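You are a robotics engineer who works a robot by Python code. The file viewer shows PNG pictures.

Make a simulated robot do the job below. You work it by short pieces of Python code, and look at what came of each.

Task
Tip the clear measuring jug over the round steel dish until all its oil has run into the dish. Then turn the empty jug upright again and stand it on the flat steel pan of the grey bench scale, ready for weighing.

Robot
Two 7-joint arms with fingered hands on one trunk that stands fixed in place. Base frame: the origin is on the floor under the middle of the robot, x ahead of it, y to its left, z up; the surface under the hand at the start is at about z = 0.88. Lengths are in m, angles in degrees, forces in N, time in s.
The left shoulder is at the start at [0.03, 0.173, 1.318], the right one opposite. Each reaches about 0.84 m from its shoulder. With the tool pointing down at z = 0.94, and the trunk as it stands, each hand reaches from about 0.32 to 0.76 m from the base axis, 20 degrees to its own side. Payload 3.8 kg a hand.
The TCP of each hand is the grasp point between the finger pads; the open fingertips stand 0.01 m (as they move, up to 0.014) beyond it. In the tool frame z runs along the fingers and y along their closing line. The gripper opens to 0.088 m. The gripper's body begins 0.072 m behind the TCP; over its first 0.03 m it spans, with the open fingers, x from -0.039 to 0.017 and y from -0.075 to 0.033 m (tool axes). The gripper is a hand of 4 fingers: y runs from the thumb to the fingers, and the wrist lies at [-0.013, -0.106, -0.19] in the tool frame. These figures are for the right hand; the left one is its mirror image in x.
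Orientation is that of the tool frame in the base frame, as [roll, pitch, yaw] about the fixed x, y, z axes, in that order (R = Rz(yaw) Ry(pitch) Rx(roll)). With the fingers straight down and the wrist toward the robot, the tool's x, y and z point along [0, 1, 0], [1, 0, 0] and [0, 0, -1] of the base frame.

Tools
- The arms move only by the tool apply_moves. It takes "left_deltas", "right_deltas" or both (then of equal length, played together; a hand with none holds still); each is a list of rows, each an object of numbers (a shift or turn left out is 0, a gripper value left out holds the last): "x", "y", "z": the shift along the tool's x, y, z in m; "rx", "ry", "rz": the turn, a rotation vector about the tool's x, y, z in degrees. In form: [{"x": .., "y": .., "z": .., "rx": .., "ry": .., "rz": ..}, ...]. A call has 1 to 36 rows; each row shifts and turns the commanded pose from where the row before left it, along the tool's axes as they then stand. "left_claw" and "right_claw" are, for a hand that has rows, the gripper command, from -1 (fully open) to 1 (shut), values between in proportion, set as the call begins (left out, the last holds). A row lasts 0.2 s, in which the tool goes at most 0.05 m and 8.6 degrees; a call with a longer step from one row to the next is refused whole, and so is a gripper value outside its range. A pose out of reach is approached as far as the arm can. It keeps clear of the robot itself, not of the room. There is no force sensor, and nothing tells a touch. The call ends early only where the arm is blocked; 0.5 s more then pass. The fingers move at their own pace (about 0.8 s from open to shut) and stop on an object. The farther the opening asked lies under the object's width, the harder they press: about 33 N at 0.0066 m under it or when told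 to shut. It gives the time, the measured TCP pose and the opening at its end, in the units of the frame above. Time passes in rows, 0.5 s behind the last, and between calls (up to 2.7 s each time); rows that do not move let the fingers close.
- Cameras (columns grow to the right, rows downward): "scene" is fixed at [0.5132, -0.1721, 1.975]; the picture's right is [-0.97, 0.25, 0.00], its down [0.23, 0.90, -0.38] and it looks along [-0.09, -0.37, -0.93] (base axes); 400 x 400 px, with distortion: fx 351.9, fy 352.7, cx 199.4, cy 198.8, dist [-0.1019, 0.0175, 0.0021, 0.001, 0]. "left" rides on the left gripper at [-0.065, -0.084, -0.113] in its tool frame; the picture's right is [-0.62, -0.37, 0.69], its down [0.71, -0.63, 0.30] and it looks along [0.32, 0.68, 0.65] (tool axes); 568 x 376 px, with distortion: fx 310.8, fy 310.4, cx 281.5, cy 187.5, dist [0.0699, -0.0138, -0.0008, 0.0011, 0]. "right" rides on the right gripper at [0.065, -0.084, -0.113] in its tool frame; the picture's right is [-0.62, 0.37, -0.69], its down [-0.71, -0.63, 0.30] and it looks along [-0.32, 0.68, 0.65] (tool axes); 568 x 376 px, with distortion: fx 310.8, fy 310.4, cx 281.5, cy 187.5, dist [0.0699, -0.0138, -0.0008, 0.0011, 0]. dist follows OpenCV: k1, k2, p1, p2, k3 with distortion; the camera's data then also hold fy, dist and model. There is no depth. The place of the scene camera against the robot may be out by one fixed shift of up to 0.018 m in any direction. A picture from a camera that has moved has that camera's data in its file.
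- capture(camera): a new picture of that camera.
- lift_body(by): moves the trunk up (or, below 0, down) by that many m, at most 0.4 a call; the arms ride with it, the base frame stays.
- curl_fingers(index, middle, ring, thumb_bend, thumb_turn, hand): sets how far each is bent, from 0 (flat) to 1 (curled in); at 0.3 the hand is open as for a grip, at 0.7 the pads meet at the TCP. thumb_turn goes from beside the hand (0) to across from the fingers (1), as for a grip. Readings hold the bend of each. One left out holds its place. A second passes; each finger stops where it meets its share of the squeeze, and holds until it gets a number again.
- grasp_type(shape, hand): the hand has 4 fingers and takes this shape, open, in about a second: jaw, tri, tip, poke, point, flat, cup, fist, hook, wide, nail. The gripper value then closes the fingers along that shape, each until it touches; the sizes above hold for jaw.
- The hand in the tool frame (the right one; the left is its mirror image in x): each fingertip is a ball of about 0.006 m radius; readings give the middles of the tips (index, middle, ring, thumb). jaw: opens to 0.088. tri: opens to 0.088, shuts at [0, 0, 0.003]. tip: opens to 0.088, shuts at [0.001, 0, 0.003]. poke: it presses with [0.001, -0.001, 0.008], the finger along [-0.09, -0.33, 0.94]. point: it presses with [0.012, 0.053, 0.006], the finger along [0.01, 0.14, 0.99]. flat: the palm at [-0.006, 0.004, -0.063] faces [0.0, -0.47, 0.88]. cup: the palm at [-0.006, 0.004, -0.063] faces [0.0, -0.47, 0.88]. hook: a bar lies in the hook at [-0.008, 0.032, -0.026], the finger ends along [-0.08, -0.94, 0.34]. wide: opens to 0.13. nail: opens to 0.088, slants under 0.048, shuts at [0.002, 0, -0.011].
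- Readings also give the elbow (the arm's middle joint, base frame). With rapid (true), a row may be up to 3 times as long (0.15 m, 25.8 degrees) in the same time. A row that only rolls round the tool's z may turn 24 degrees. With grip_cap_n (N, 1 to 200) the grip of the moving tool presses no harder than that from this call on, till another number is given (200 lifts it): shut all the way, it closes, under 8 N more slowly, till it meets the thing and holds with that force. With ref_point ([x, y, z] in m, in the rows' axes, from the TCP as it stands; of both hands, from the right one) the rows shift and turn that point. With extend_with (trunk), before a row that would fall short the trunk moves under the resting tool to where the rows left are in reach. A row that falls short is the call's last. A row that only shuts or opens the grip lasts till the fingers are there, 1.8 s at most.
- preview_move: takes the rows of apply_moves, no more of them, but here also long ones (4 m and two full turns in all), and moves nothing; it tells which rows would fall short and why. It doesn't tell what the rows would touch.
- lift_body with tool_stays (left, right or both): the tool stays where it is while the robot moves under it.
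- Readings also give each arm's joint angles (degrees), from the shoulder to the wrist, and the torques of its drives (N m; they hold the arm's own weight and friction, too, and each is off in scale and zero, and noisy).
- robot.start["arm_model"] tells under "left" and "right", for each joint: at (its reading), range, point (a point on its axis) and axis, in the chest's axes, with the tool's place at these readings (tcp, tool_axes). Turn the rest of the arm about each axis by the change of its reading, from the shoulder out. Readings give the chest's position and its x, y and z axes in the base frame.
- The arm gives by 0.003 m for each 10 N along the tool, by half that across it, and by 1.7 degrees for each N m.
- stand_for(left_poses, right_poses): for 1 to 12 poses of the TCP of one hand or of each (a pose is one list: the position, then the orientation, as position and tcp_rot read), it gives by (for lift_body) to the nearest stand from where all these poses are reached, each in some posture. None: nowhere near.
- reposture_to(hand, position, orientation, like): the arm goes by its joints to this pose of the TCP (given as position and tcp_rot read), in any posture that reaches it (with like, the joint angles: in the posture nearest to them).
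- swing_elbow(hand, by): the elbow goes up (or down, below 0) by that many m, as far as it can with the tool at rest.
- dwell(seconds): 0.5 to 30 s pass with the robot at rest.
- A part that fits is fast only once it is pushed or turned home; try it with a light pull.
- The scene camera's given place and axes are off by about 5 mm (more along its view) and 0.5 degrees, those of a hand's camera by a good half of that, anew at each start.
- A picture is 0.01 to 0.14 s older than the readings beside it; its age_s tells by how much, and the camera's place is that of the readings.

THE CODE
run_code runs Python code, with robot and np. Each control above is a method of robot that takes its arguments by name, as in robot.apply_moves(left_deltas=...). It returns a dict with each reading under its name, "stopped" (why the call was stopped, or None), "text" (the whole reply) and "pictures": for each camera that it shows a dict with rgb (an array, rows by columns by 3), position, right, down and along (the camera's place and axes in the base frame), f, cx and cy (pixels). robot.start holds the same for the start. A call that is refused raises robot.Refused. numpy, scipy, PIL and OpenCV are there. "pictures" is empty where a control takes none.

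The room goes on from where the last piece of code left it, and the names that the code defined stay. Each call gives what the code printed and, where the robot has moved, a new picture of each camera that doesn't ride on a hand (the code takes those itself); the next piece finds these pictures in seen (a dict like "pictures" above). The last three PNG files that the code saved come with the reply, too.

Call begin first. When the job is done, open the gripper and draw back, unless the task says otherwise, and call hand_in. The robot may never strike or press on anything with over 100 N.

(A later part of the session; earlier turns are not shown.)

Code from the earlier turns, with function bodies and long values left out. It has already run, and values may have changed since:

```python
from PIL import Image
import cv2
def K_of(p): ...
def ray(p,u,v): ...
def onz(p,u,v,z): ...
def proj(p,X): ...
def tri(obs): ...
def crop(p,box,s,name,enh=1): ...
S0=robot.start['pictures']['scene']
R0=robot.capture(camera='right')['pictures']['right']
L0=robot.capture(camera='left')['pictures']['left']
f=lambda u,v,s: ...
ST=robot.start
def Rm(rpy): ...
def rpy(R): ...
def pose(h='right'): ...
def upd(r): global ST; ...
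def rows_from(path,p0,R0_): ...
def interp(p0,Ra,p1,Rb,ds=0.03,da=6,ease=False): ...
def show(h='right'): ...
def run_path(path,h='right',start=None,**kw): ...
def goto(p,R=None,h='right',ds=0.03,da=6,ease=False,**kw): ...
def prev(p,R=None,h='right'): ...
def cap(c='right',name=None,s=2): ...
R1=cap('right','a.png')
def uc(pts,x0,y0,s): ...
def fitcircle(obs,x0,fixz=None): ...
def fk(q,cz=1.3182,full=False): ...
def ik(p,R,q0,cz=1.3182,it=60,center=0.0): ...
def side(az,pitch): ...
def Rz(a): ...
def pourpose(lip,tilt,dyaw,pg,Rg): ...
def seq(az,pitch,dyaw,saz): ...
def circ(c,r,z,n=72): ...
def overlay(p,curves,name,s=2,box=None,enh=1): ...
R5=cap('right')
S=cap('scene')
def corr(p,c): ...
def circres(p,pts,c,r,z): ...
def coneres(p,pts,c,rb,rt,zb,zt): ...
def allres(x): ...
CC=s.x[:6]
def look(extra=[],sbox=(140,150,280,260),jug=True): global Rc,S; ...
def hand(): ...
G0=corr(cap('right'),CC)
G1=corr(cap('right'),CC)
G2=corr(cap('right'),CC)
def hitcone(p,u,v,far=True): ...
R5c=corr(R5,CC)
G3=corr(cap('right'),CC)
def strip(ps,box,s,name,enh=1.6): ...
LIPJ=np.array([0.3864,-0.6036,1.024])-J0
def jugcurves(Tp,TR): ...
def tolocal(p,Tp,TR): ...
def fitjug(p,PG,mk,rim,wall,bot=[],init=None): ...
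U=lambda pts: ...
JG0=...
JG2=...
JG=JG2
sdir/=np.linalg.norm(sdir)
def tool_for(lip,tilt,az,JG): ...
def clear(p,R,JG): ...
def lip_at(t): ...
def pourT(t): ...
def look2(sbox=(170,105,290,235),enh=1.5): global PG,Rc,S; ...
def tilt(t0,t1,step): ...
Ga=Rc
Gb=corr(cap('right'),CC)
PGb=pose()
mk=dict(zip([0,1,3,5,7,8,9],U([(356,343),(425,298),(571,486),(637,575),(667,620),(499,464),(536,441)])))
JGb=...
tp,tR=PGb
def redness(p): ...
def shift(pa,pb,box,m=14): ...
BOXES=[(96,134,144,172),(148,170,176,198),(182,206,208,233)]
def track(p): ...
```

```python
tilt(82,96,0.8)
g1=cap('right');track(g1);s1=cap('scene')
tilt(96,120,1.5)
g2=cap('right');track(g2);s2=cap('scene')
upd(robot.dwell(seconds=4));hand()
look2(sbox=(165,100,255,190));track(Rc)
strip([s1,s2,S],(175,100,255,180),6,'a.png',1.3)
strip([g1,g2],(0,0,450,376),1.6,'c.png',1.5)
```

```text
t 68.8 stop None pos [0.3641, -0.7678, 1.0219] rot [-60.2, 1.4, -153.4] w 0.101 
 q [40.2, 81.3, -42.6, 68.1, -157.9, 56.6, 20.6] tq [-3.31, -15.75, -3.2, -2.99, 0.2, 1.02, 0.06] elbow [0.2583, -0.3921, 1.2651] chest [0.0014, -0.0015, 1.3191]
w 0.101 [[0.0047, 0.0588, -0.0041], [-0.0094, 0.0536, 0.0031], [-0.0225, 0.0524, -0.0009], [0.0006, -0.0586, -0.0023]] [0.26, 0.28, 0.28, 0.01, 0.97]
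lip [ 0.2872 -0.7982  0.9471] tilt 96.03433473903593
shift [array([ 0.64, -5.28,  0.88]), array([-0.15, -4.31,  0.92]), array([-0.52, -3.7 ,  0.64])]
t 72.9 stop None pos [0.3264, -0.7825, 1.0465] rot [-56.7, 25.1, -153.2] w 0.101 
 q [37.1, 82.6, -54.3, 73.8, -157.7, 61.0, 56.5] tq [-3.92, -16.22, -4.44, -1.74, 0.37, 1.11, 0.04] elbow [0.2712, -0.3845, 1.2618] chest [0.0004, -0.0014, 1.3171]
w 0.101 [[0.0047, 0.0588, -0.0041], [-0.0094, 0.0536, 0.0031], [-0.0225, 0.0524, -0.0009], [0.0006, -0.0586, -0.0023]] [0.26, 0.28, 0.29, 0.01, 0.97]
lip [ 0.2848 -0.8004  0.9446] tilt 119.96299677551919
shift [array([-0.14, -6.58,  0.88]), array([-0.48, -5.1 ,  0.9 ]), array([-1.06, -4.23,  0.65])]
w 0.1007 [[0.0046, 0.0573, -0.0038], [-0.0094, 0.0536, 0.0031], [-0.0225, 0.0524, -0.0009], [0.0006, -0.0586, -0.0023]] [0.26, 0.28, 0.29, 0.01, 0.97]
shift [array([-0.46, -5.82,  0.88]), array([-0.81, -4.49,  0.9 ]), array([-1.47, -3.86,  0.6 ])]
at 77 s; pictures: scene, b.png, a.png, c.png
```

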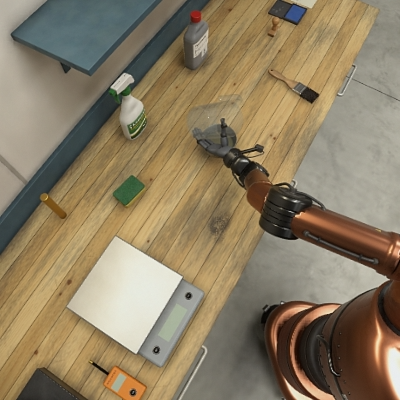

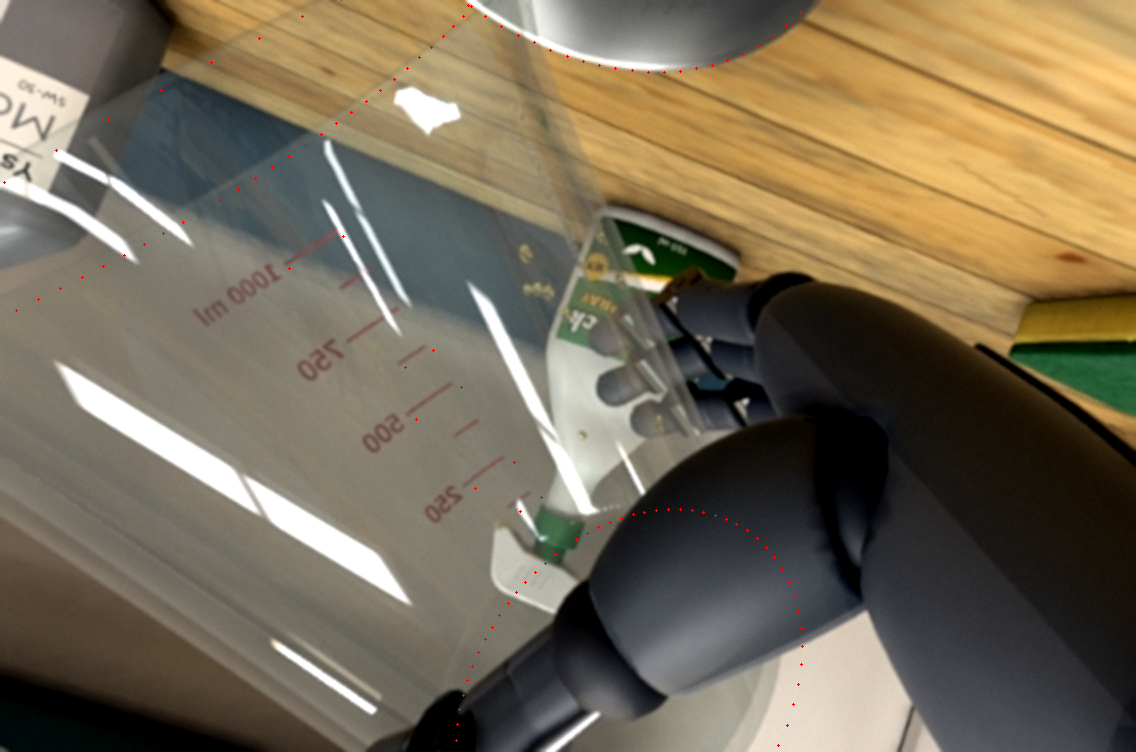

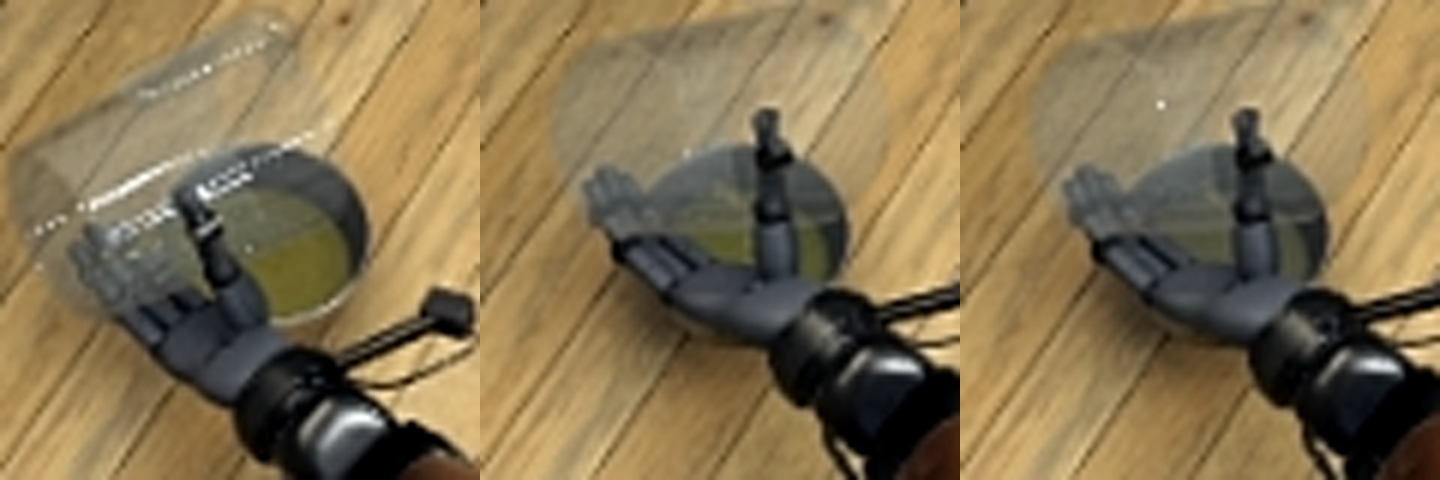

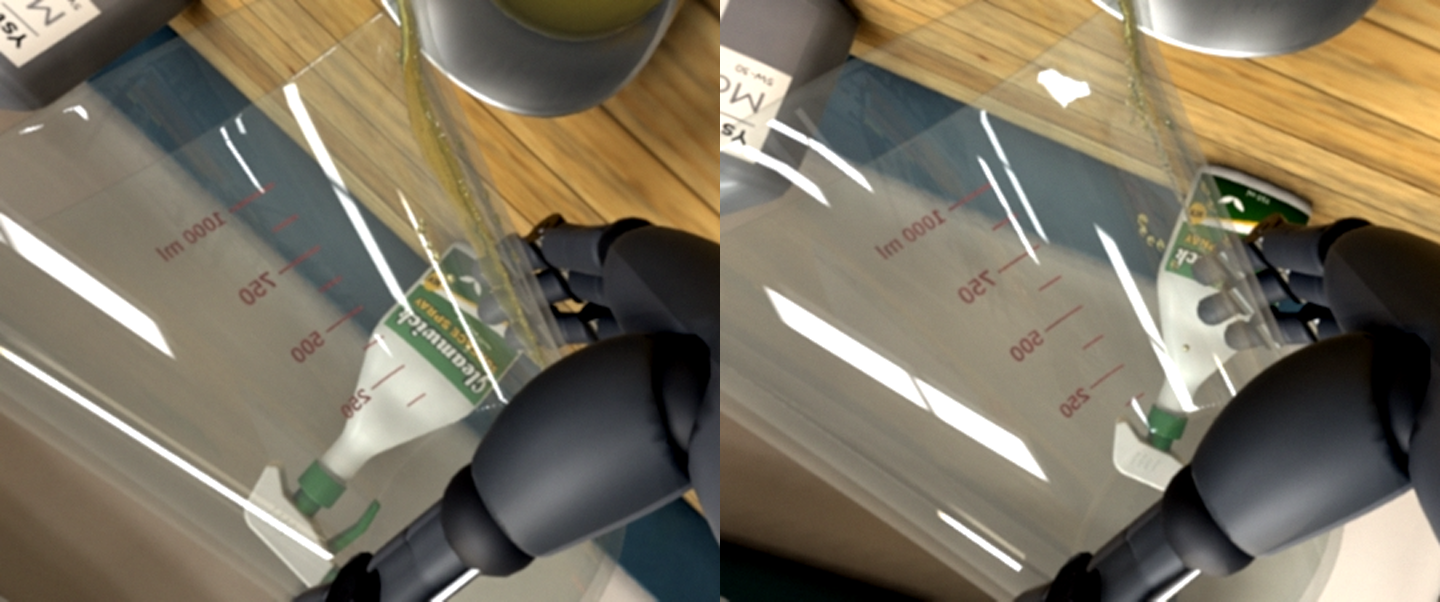

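```python
p0,Ra=pose()
print(robot.preview_move(right_deltas=rows_from([pourT(t) for t in range(122,137,2)],p0,Ra))['text'])
print(clear(*pourT(135),JGb))
g0=cap('right')
tilt(120,135,1.5)
upd(robot.dwell(seconds=4));g1=cap('right');track(g1)
upd(robot.dwell(seconds=4));g2=cap('right');track(g2);hand()
strip([g0,g1,g2],(210,0,370,260),3,'a.png',1.5)
crop(cap('scene'),(175,90,265,180),10,'b.png',1.3)
```

```text
every row is in reach
right fingertips at the last pose, as now bent (base frame): [[0.335, -0.806, 1.016], [0.341, -0.806, 1.03], [0.35, -0.799, 1.039], [0.252, -0.776, 1.091]]
[0.064 0.041 0.102 0.06 ]
t 79.5 stop None pos [0.2967, -0.7933, 1.0552] rot [-54.7, 40.1, -151.6] w 0.1007 
 q [36.4, 85.2, -62.2, 76.5, -156.9, 63.8, 79.9] tq [-3.52, -15.55, -5.1, -1.31, 0.61, 0.99, 0.05] elbow [0.2719, -0.3817, 1.2527] chest [-0.0011, -0.0004, 1.3151]
w 0.1007 [[0.0046, 0.0573, -0.0038], [-0.0094, 0.0536, 0.0031], [-0.0225, 0.0524, -0.0009], [0.0015, -0.0593, -0.0032]] [0.26, 0.28, 0.29, 0.01, 0.97]
lip [ 0.2814 -0.8013  0.9451] tilt 135.05393609392107
shift [array([-0.8 , -6.67,  0.66]), array([-1.32, -4.97,  0.92]), array([-1.42, -4.1 ,  0.62])]
shift [array([-0.66, -6.64,  0.64]), array([-1.23, -5.03,  0.91]), array([-1.55, -4.23,  0.6 ])]
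w 0.1007 [[0.0046, 0.0573, -0.0038], [-0.0094, 0.0536, 0.0031], [-0.0225, 0.0524, -0.0009], [0.0015, -0.0593, -0.0032]] [0.26, 0.28, 0.29, 0.01, 0.97]
at 88 s; pictures: scene, a.png, b.png
```

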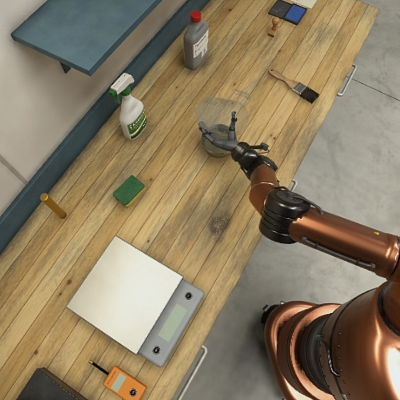

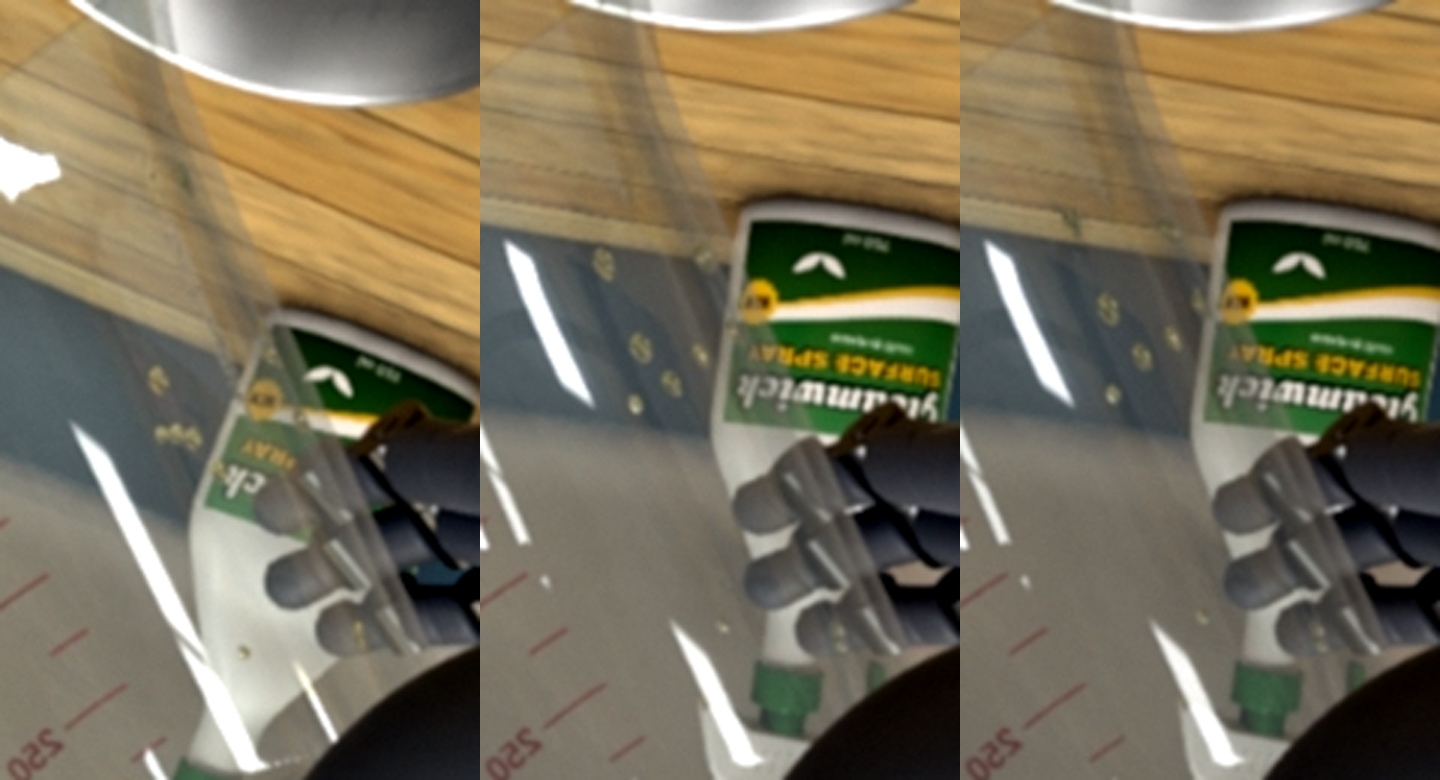

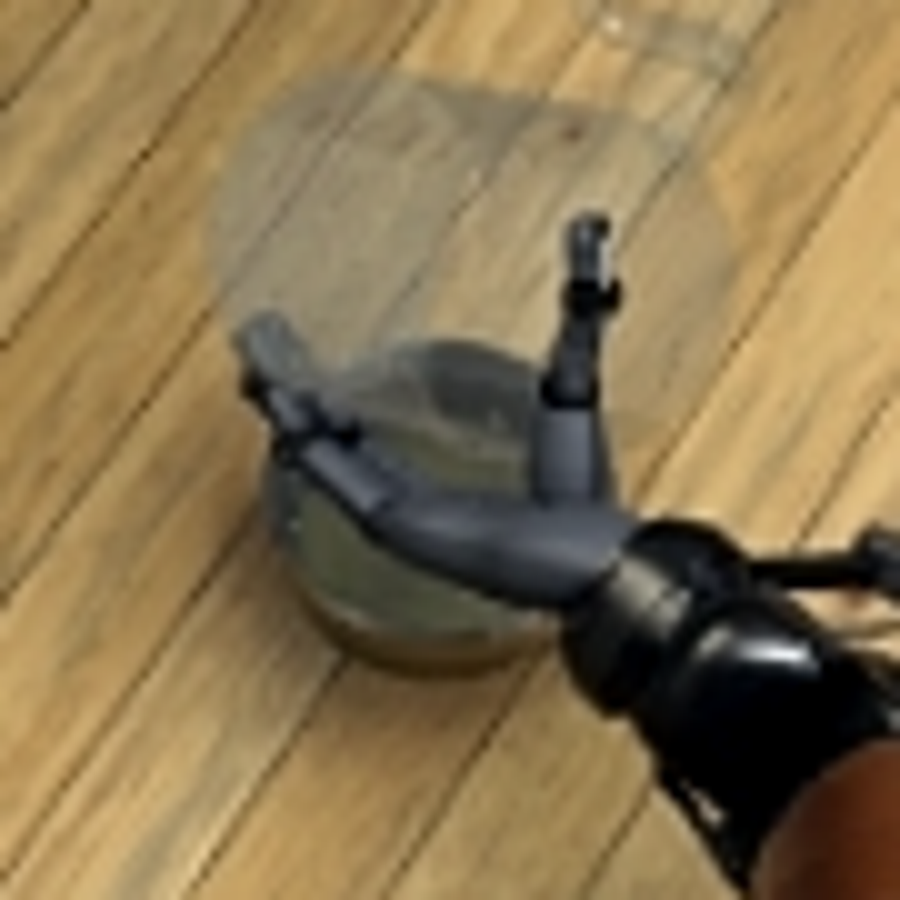

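```python
gs=[]
for k in range(6):
    upd(robot.dwell(seconds=5));g=cap('right');gs.append(g);sh=shift(g2,g,BOXES[1]);print(ST['t'],sh,ST['right_gripper_width'])
    if np.hypot(*sh[:2])>4 or ST['right_gripper_width']<0.098: break
hand()
strip([gs[0],gs[len(gs)//2],gs[-1]],(210,0,370,260),3,'a.png',1.5)
```

```text
93.0 [-0.02 -0.02  0.95] 0.1007
98.0 [0.05 0.03 0.95] 0.1007
103.0 [-0.04  0.08  0.96] 0.1007
108.0 [-0.03  0.    0.95] 0.1007
113.0 [0.01 0.   0.94] 0.1007
118.0 [ 0.   -0.07  0.94] 0.1007
w 0.1007 [[0.0046, 0.0573, -0.0038], [-0.0094, 0.0536, 0.0031], [-0.0225, 0.0524, -0.0009], [0.0015, -0.0593, -0.0032]] [0.26, 0.28, 0.29, 0.01, 0.97]
at 118 s; pictures: scene, a.png
```

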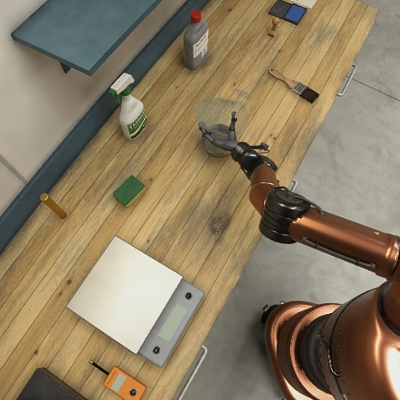

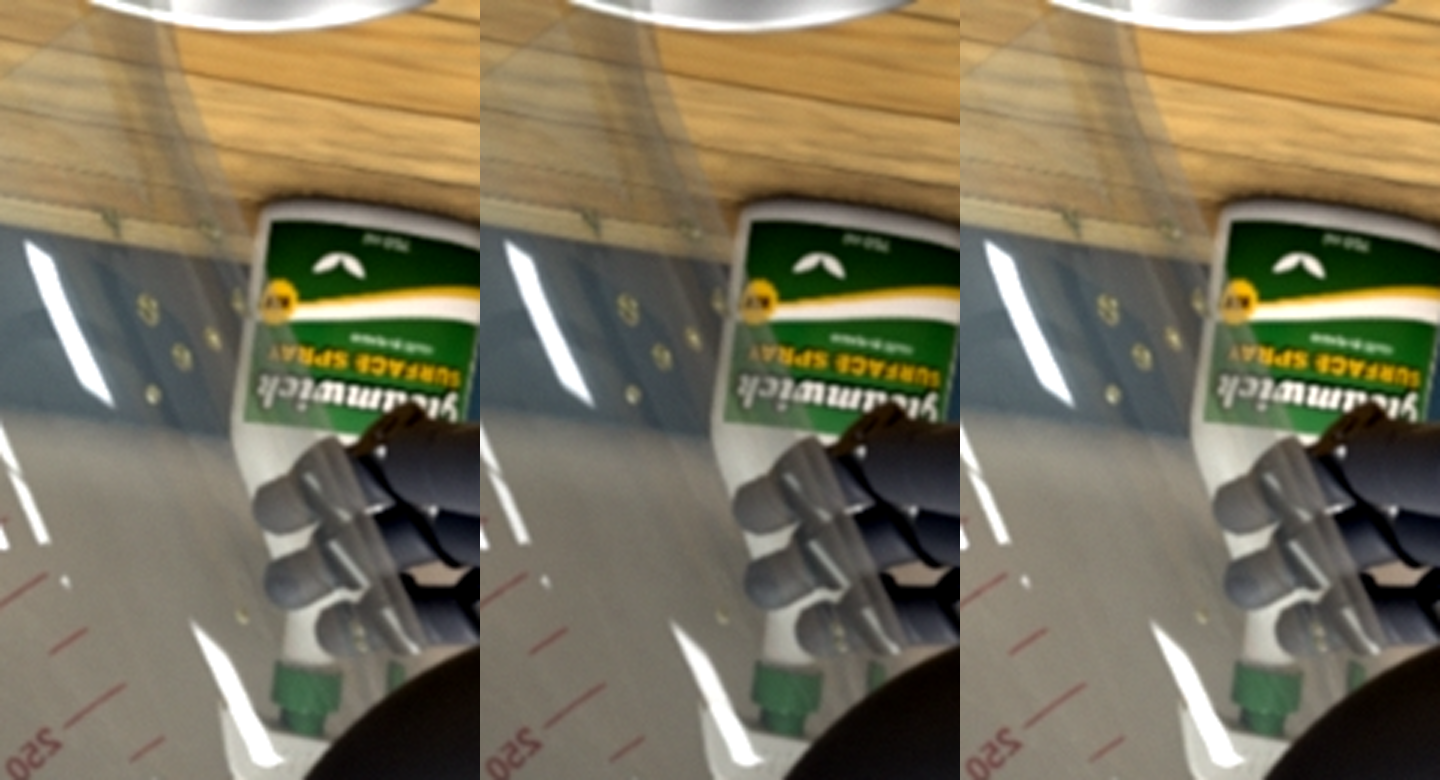

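```python
tilt(135,70,3)
track(cap('right'))
tilt(70,0,3)
look2(sbox=(150,100,270,220));track(Rc)
Gc=Rc;PGc=PG
crop(Gc,(0,0,420,376),2.5,'c.png',2.0)
```

```text
t 122.7 stop None pos [0.3975, -0.7555, 0.9983] rot [-63.1, -24.4, -152.9] w 0.1006 
 q [28.6, 102.0, -77.0, 61.6, -130.5, 36.2, 11.0] tq [-4.31, -15.51, -5.48, 0.35, 0.26, 1.07, 0.07] elbow [0.2899, -0.3169, 1.185] chest [-0.0008, -0.0001, 1.3151]
w 0.1006 [[0.0054, 0.057, -0.0043], [-0.0094, 0.0536, 0.0031], [-0.0225, 0.0524, -0.0009], [0.0, -0.0593, -0.0036]] [0.26, 0.28, 0.29, 0.01, 0.97]
lip [ 0.2977 -0.7943  0.9672] tilt 70.08136244214244
shift [array([-0.26, -4.41,  0.9 ]), array([-0.95, -3.34,  0.95]), array([-1.3 , -3.62,  0.64])]
t 127.9 stop None pos [0.4088, -0.7542, 0.9975] rot [171.6, -82.1, -32.1] w 0.1 
 q [26.9, 105.9, -85.1, 59.6, -101.4, 28.4, -76.9] tq [-4.33, -15.65, -5.71, 0.77, 0.2, 1.21, 0.14] elbow [0.2921, -0.3053, 1.1749] chest [0.0007, -0.0009, 1.3178]
w 0.1 [[0.0054, 0.057, -0.0043], [-0.0102, 0.0528, 0.003], [-0.0225, 0.0524, -0.0009], [-0.0012, -0.0596, -0.0038]] [0.26, 0.28, 0.29, 0.01, 0.98]
lip [ 0.3481 -0.7783  1.0878] tilt 0.23746285057774152
shift [array([-0.4 ,  1.89,  0.91]), array([-0.46,  1.5 ,  0.87]), array([-0.25,  0.68,  0.66])]
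at 128 s; pictures: scene, a.png, b.png, c.png
```

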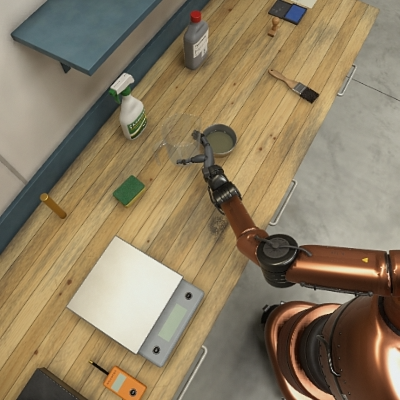

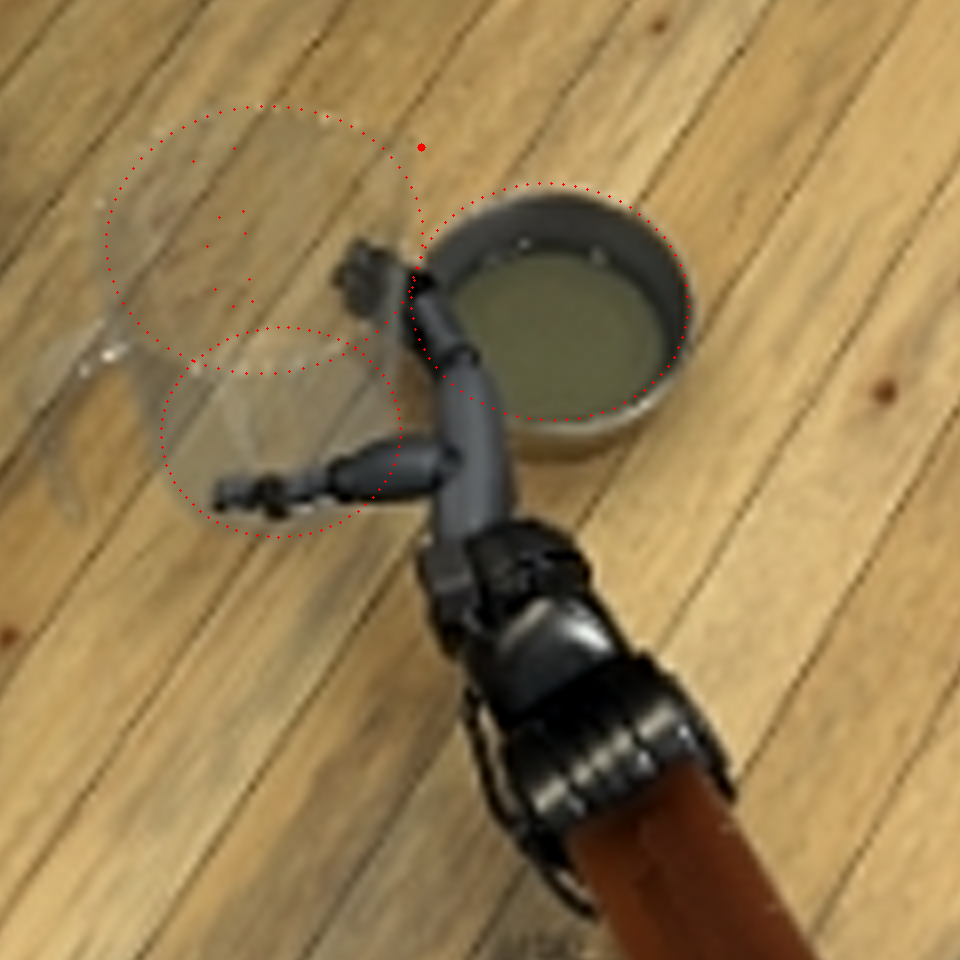

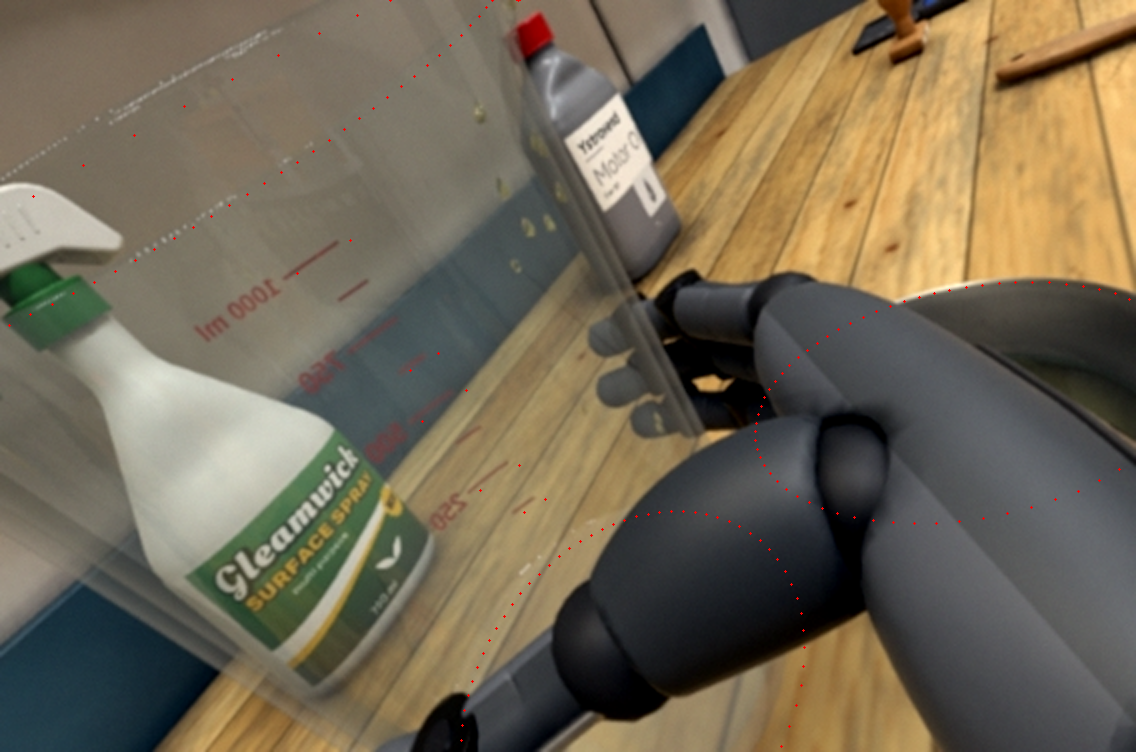

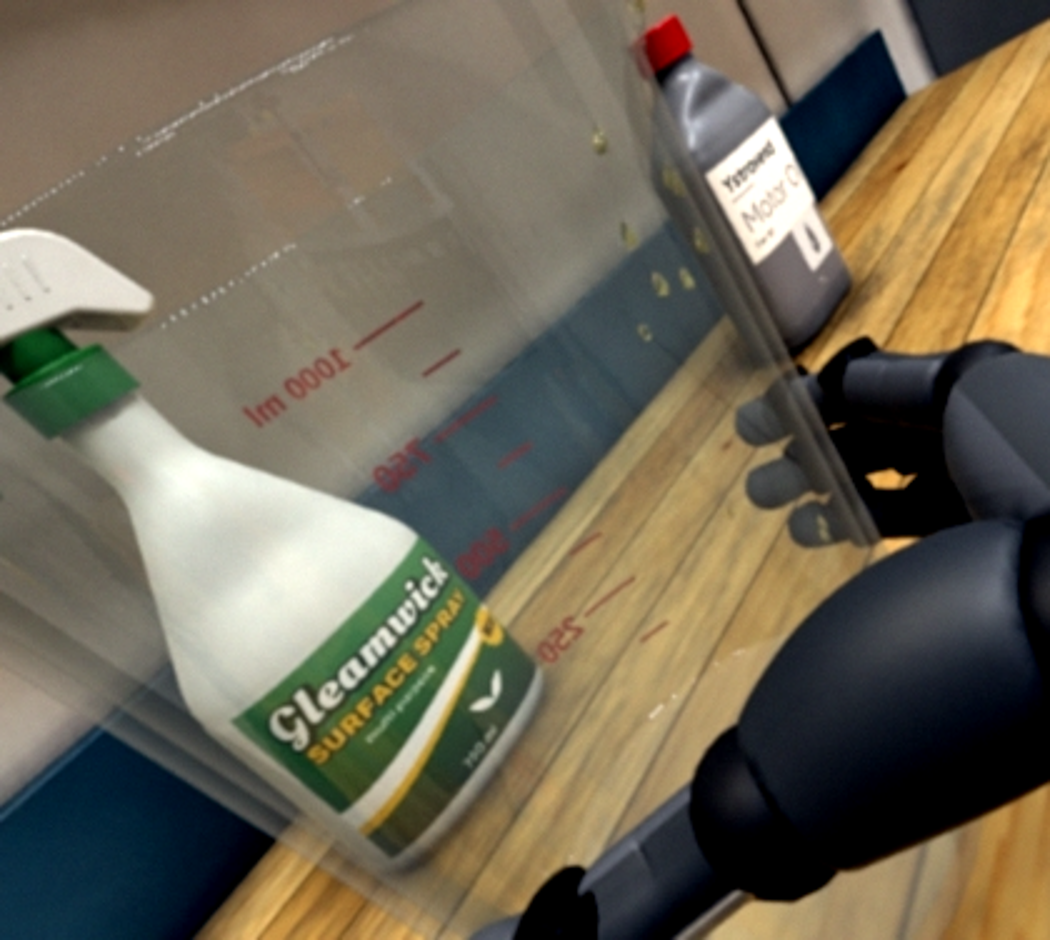

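```python
mk=dict(zip([0,1,2,3,4,5,6,7,8,9],U([(355,348),(424,302),(510,530),(567,491),(587,615),(635,578),(640,642),(667,622),(498,467),(533,444)])))
JGc=fitjug(Gc,PGc,mk,U([(20,208),(110,153),(210,100),(320,46),(170,322),(230,283),(290,247),(360,200)]),U([(100,735),(250,830),(400,930),(730,300),(800,410)]),[],init=JGb)
J=JGc;print('axis in tool',J[1][:,2],'centre',J[0]+J[1]@[0,0,.053])
def tiles(items,name,h=14,s=12):
    ims=[]
    for p,(u,v) in items:
        a=np.pad(p['rgb'],((h,h),(h,h),(0,0)))[v:v+2*h,u:u+2*h]
        ims.append(cv2.resize(a,None,fx=s,fy=s,interpolation=cv2.INTER_CUBIC))
    while len(ims)%4: ims.append(ims[0]*0)
    Image.fromarray(np.vstack([np.hstack(ims[i:i+4]) for i in range(0,len(ims),4)])).save(name)
IT=[(R0,(263,182)),(R0,(144,171)),(R0,(132,31)),(R0,(247,77)),(R1,(249,88)),(R1,(112,35)),(R5,(25,243)),(L0,(450,74)),(S0,(116,236)),(S0,(183,276)),(S0,(137,353)),(S0,(67,306))]
tiles(IT,'a.png')
```

```text
res [-0.1 -1.5 -1.5  0.9  0.7 -0.9 -0.2 -0.7 -0.6 -0.7 -0.3  1.7  0.8 -0.1
  0.5  1.2 -0.3 -0.9 -0.6 -0.4  0.1 -0.6  0.   0.3 -0.7  0.9  0.6  0.9
 -0.1 -0.4 -0.4 -2.1  0.2]
centre in tool [ 0.0015 -0.0054  0.0088] base world [ 0.4184 -0.755   0.9447] axis world [ 0.0133 -0.0166  0.9998] tilt 1.2207550116878778 spout az -161.38285740121722
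axis in tool [ 0.9931  0.0241 -0.1152] centre [ 0.0015 -0.0054  0.0088]
at 128 s; pictures: a.png
```

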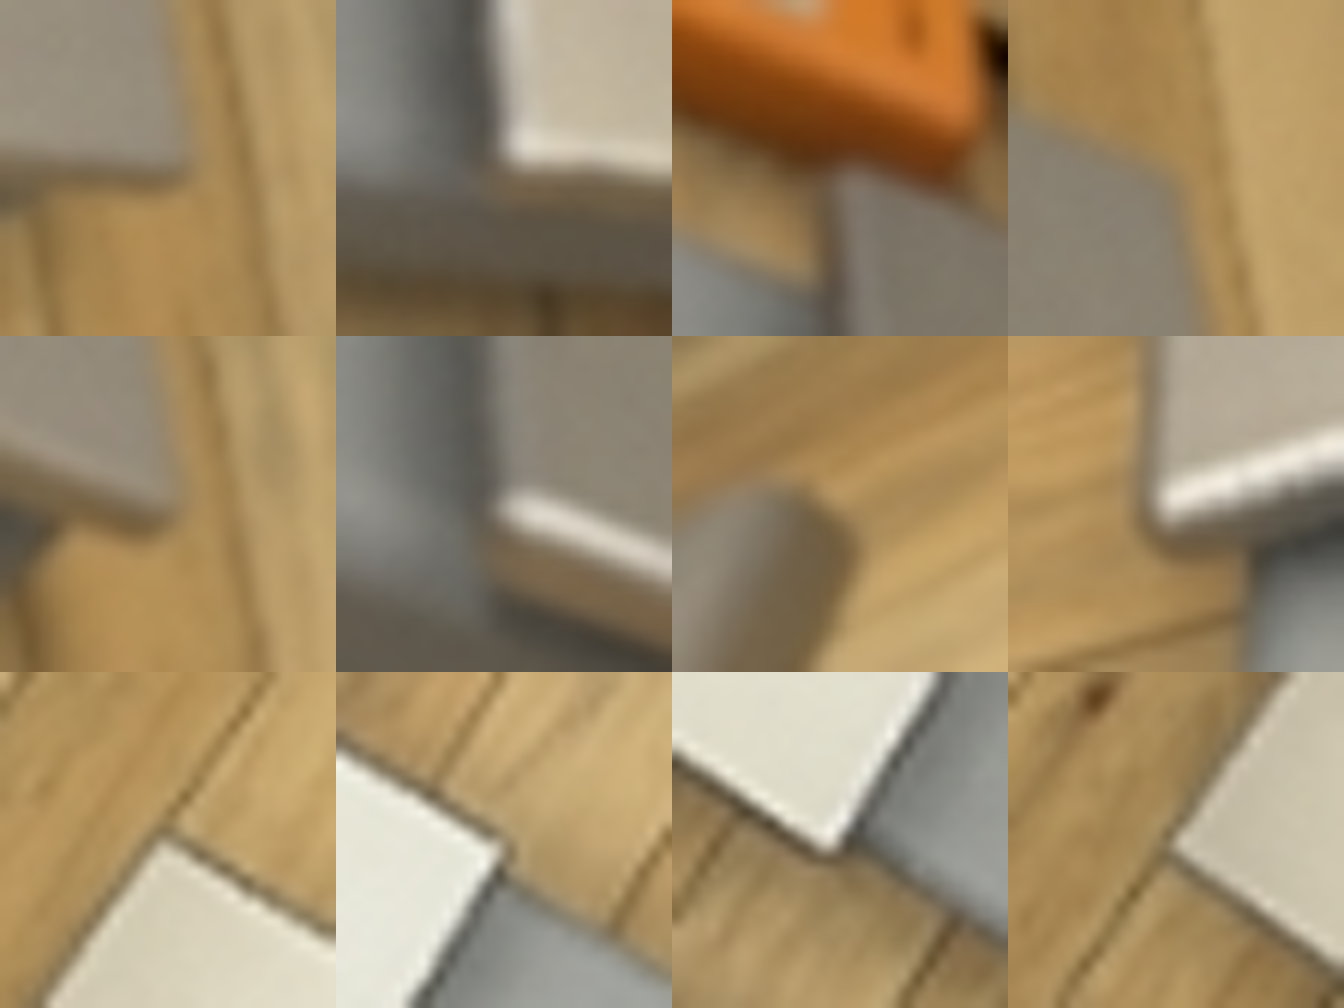

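```python
picks=[(190,160),(505,165),(840,162),(1180,182),(180,502),(500,512),(785,480),(1160,520),(164,838),(503,851),(829,855),(1172,850)]
UV=[]
for k,((p,(u,v)),(a,b)) in enumerate(zip(IT,picks)):
    a-=336*(k%4);b-=336*(k//4);UV.append((u-14+(a+.5)/12-.5,v-14+(b+.5)/12-.5))
R0c,R1c=corr(R0,CC),corr(R1,CC)
print(tri([(R0c,*UV[0]),(R1c,*UV[4]),(R5c,*UV[6])]))
print(tri([(R0c,*UV[0]),(R1c,*UV[4]),(R5c,*UV[6]),(S0,*UV[8])]))
print(tri([(R0c,*UV[1]),(R1c,*UV[5])]))
print(tri([(R0c,*UV[1]),(R1c,*UV[5]),(S0,*UV[9])]))
print(tri([(R0c,*UV[2]),(L0,*UV[7])]))
print(tri([(R0c,*UV[2]),(L0,*UV[7]),(S0,*UV[10])]))
print(tri([(R0c,*UV[3]),(S0,*UV[11])]))
for z in (.945,.95):
    print([onz(R0c,*UV[i],z) for i in range(4)],[onz(S0,*UV[i],z) for i in range(8,12)])
```

```text
(array([ 0.6847, -0.5327,  0.948 ]), [array([-0.5,  0.6]), array([0.9, 0.2]), array([-1.6,  0.8])])
(array([ 0.6862, -0.5319,  0.9468]), [array([-0.9,  0.1]), array([ 0.6, -0.1]), array([-2. ,  2.1]), array([-0.1, -1.1])])
(array([ 0.5102, -0.364 ,  0.9506]), [array([-1.4,  0.3]), array([ 1.6, -0.1])])
(array([ 0.5165, -0.361 ,  0.9415]), [array([-2.4, -1.6]), array([1. , 0.8]), array([-0.3, -0.9])])
(array([ 0.6857, -0.1898,  0.9509]), [array([ 0.8, -0.3]), array([0.7, 0.9])])
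(array([ 0.6891, -0.1875,  0.9475]), [array([ 0.4, -0.9]), array([-1.7,  2.7]), array([ 0. , -1.6])])
(array([ 0.8624, -0.3575,  0.9439]), [array([-0.9, -0.6]), array([-0.3, -0.8])])
[array([ 0.6899, -0.5341,  0.945 ]), array([ 0.5153, -0.365 ,  0.945 ]), array([ 0.6895, -0.1876,  0.945 ]), array([ 0.8621, -0.3599,  0.945 ])] [array([ 0.6868, -0.5291,  0.945 ]), array([ 0.5163, -0.3576,  0.945 ]), array([ 0.6903, -0.1835,  0.945 ]), array([ 0.8614, -0.3549,  0.945 ])]
[array([ 0.685 , -0.5322,  0.95  ]), array([ 0.5124, -0.365 ,  0.95  ]), array([ 0.6846, -0.1895,  0.95  ]), array([ 0.8553, -0.3599,  0.95  ])] [array([ 0.6859, -0.5274,  0.95  ]), array([ 0.5163, -0.3567,  0.95  ]), array([ 0.6895, -0.1834,  0.95  ]), array([ 0.8598, -0.354 ,  0.95  ])]
at 128 s; pictures: none, as the robot has not moved
```

```python
JG=JGc
PC=np.array([0.685,-0.360,0.947])
def upright(base,az,JG):
    a0=np.degrees(np.arctan2(sdir[1],sdir[0]));W=Rz(az-a0);tR=W@JG[1].T
    return np.array(base)-tR@JG[0],tR
p0,Ra=pose()
pS,RS=upright(PC+[0,0,0.045],-137,JG)
print(pS,RS[:,2],np.degrees(np.arctan2(RS[1,2],RS[0,2])))
pu=p0+[0.015,0.02,0.055]
path=interp(p0,Ra,pu,Ra,0.03)+interp(pu,Ra,pS,RS,0.03,4)+interp(pS,RS,pS-[0,0,.05],RS,0.025)
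t=robot.preview_move(right_deltas=rows_from(path,p0,Ra))['text'];print(t)
if t.startswith('every row'):
    goto(pu,Ra,ds=0.015,ease=True)
    goto(pS,RS,ds=0.03,da=4,ease=True);hand()
    look2(sbox=(50,210,230,380));track(Rc)
    crop(S,(50,210,230,380),6,'a.png',1.0)
```

```text
[ 0.675  -0.3627  1.0446] [ 0.9538 -0.2775 -0.1152] -16.220915409331607
every row is in reach
right fingertips at the last pose, as now bent (base frame): [[0.656, -0.415, 1.003], [0.661, -0.413, 0.987], [0.657, -0.411, 0.975], [0.688, -0.304, 0.994]]
t 129.6 stop None pos [0.4254, -0.7327, 1.052] rot [171.6, -82.1, -32.1] w 0.1007 
 q [17.1, 102.6, -86.1, 73.0, -111.8, 25.5, -66.3] tq [-4.53, -14.96, -6.76, 0.65, 0.36, 1.0, 0.12] elbow [0.3214, -0.2672, 1.2078] chest [0.0008, -0.0007, 1.3178]
t 134.6 stop None pos [0.6735, -0.3628, 1.0477] rot [167.8, -83.4, -4.1] w 0.0997 
 q [-17.8, 103.9, -64.7, 66.7, -87.0, 40.1, -106.4] tq [-6.24, -15.11, -5.57, -1.65, -0.16, 1.16, 0.22] elbow [0.3361, -0.0818, 1.2523] chest [0.0009, -0.0007, 1.3182]
w 0.0997 [[0.0054, 0.057, -0.0043], [-0.0102, 0.0528, 0.003], [-0.0225, 0.0524, -0.0009], [-0.0012, -0.0596, -0.0038]] [0.26, 0.28, 0.29, 0.02, 0.98]
shift [array([-0.5,  3. ,  0.9]), array([-0.44,  2.51,  0.87]), array([0.04, 1.74, 0.65])]
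at 135 s; pictures: scene, b.png, a.png
```

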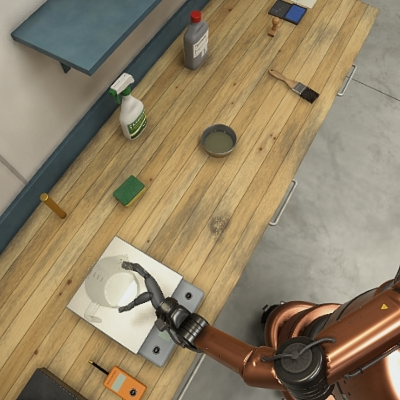

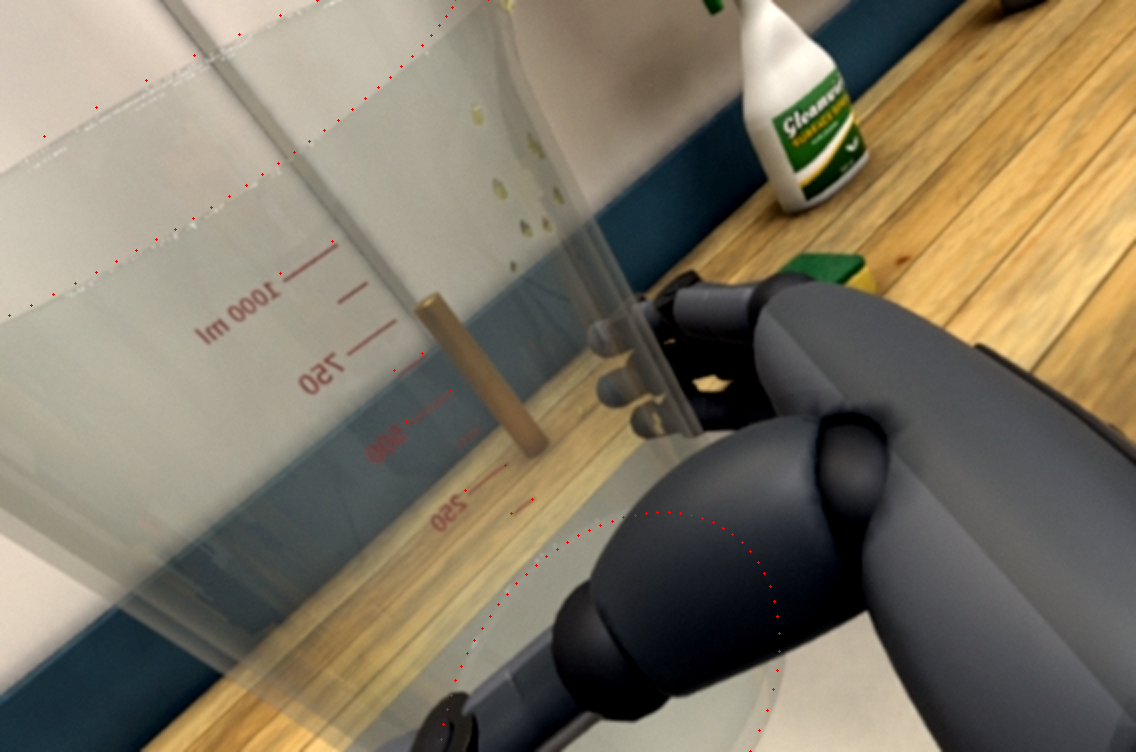

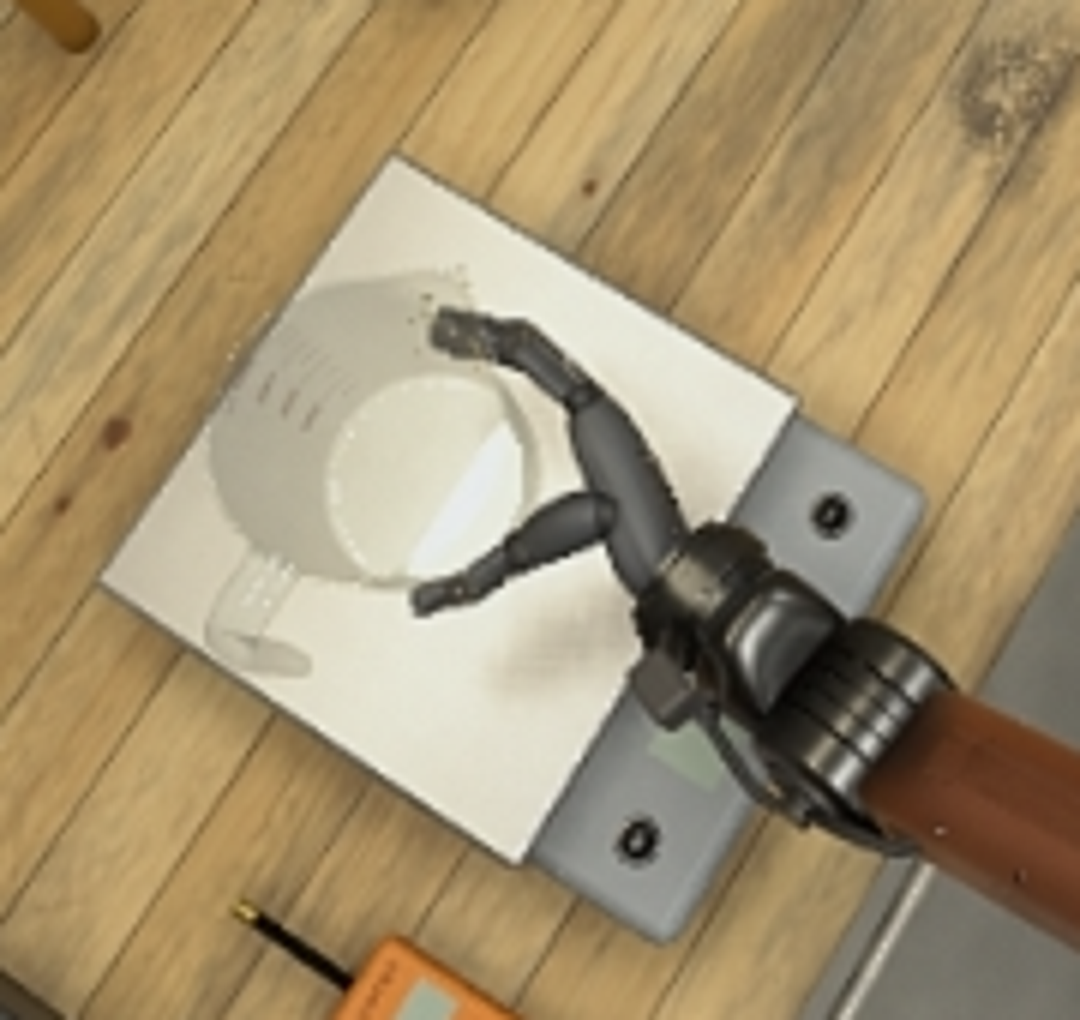

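```python
def wmove(d,n=1,**kw):
    p,R=pose();v=R.T@np.array(d,float)/n
    return upd(robot.apply_moves(right_deltas=[dict(x=float(v[0]),y=float(v[1]),z=float(v[2]))]*n,**kw))
def basez():
    tp,tR=pose();return tp+tR@JG[0]
goto(*upright(PC+[0,0,0.009],-137,JG),ds=0.005)
gref=cap('right');print(basez())
for k in range(8):
    wmove([0,0,-0.0015]);g=cap('right')
    sh=[shift(gref,g,b) for b in BOXES]
    print(basez(),ST['right_joint torques'],sh,ST['stopped'])
    if np.hypot(*sh[0][:2])>1.5 or basez()[2]<0.9445: break
look2(sbox=(50,210,230,380))
```

```text
t 136.7 stop None pos [0.6744, -0.3627, 1.0081] rot [168.0, -83.3, -4.3] w 0.1001 
 q [-12.2, 108.0, -63.1, 57.4, -84.5, 43.7, -110.3] tq [-6.63, -16.06, -5.1, -1.32, -0.27, 1.03, 0.2] elbow [0.3306, -0.1024, 1.2253] chest [0.0009, -0.0007, 1.3182]
[ 0.6845 -0.36    0.9555]
[ 0.684  -0.3607  0.9536] [-5.94, -15.12, -4.67, -2.03, -0.13, 1.23, 0.12] [array([ 0.26, -1.53,  0.94]), array([ 0.14, -1.13,  0.96]), array([-0.08, -0.8 ,  0.98])] None
at 137 s; pictures: scene, a.png, b.png
```

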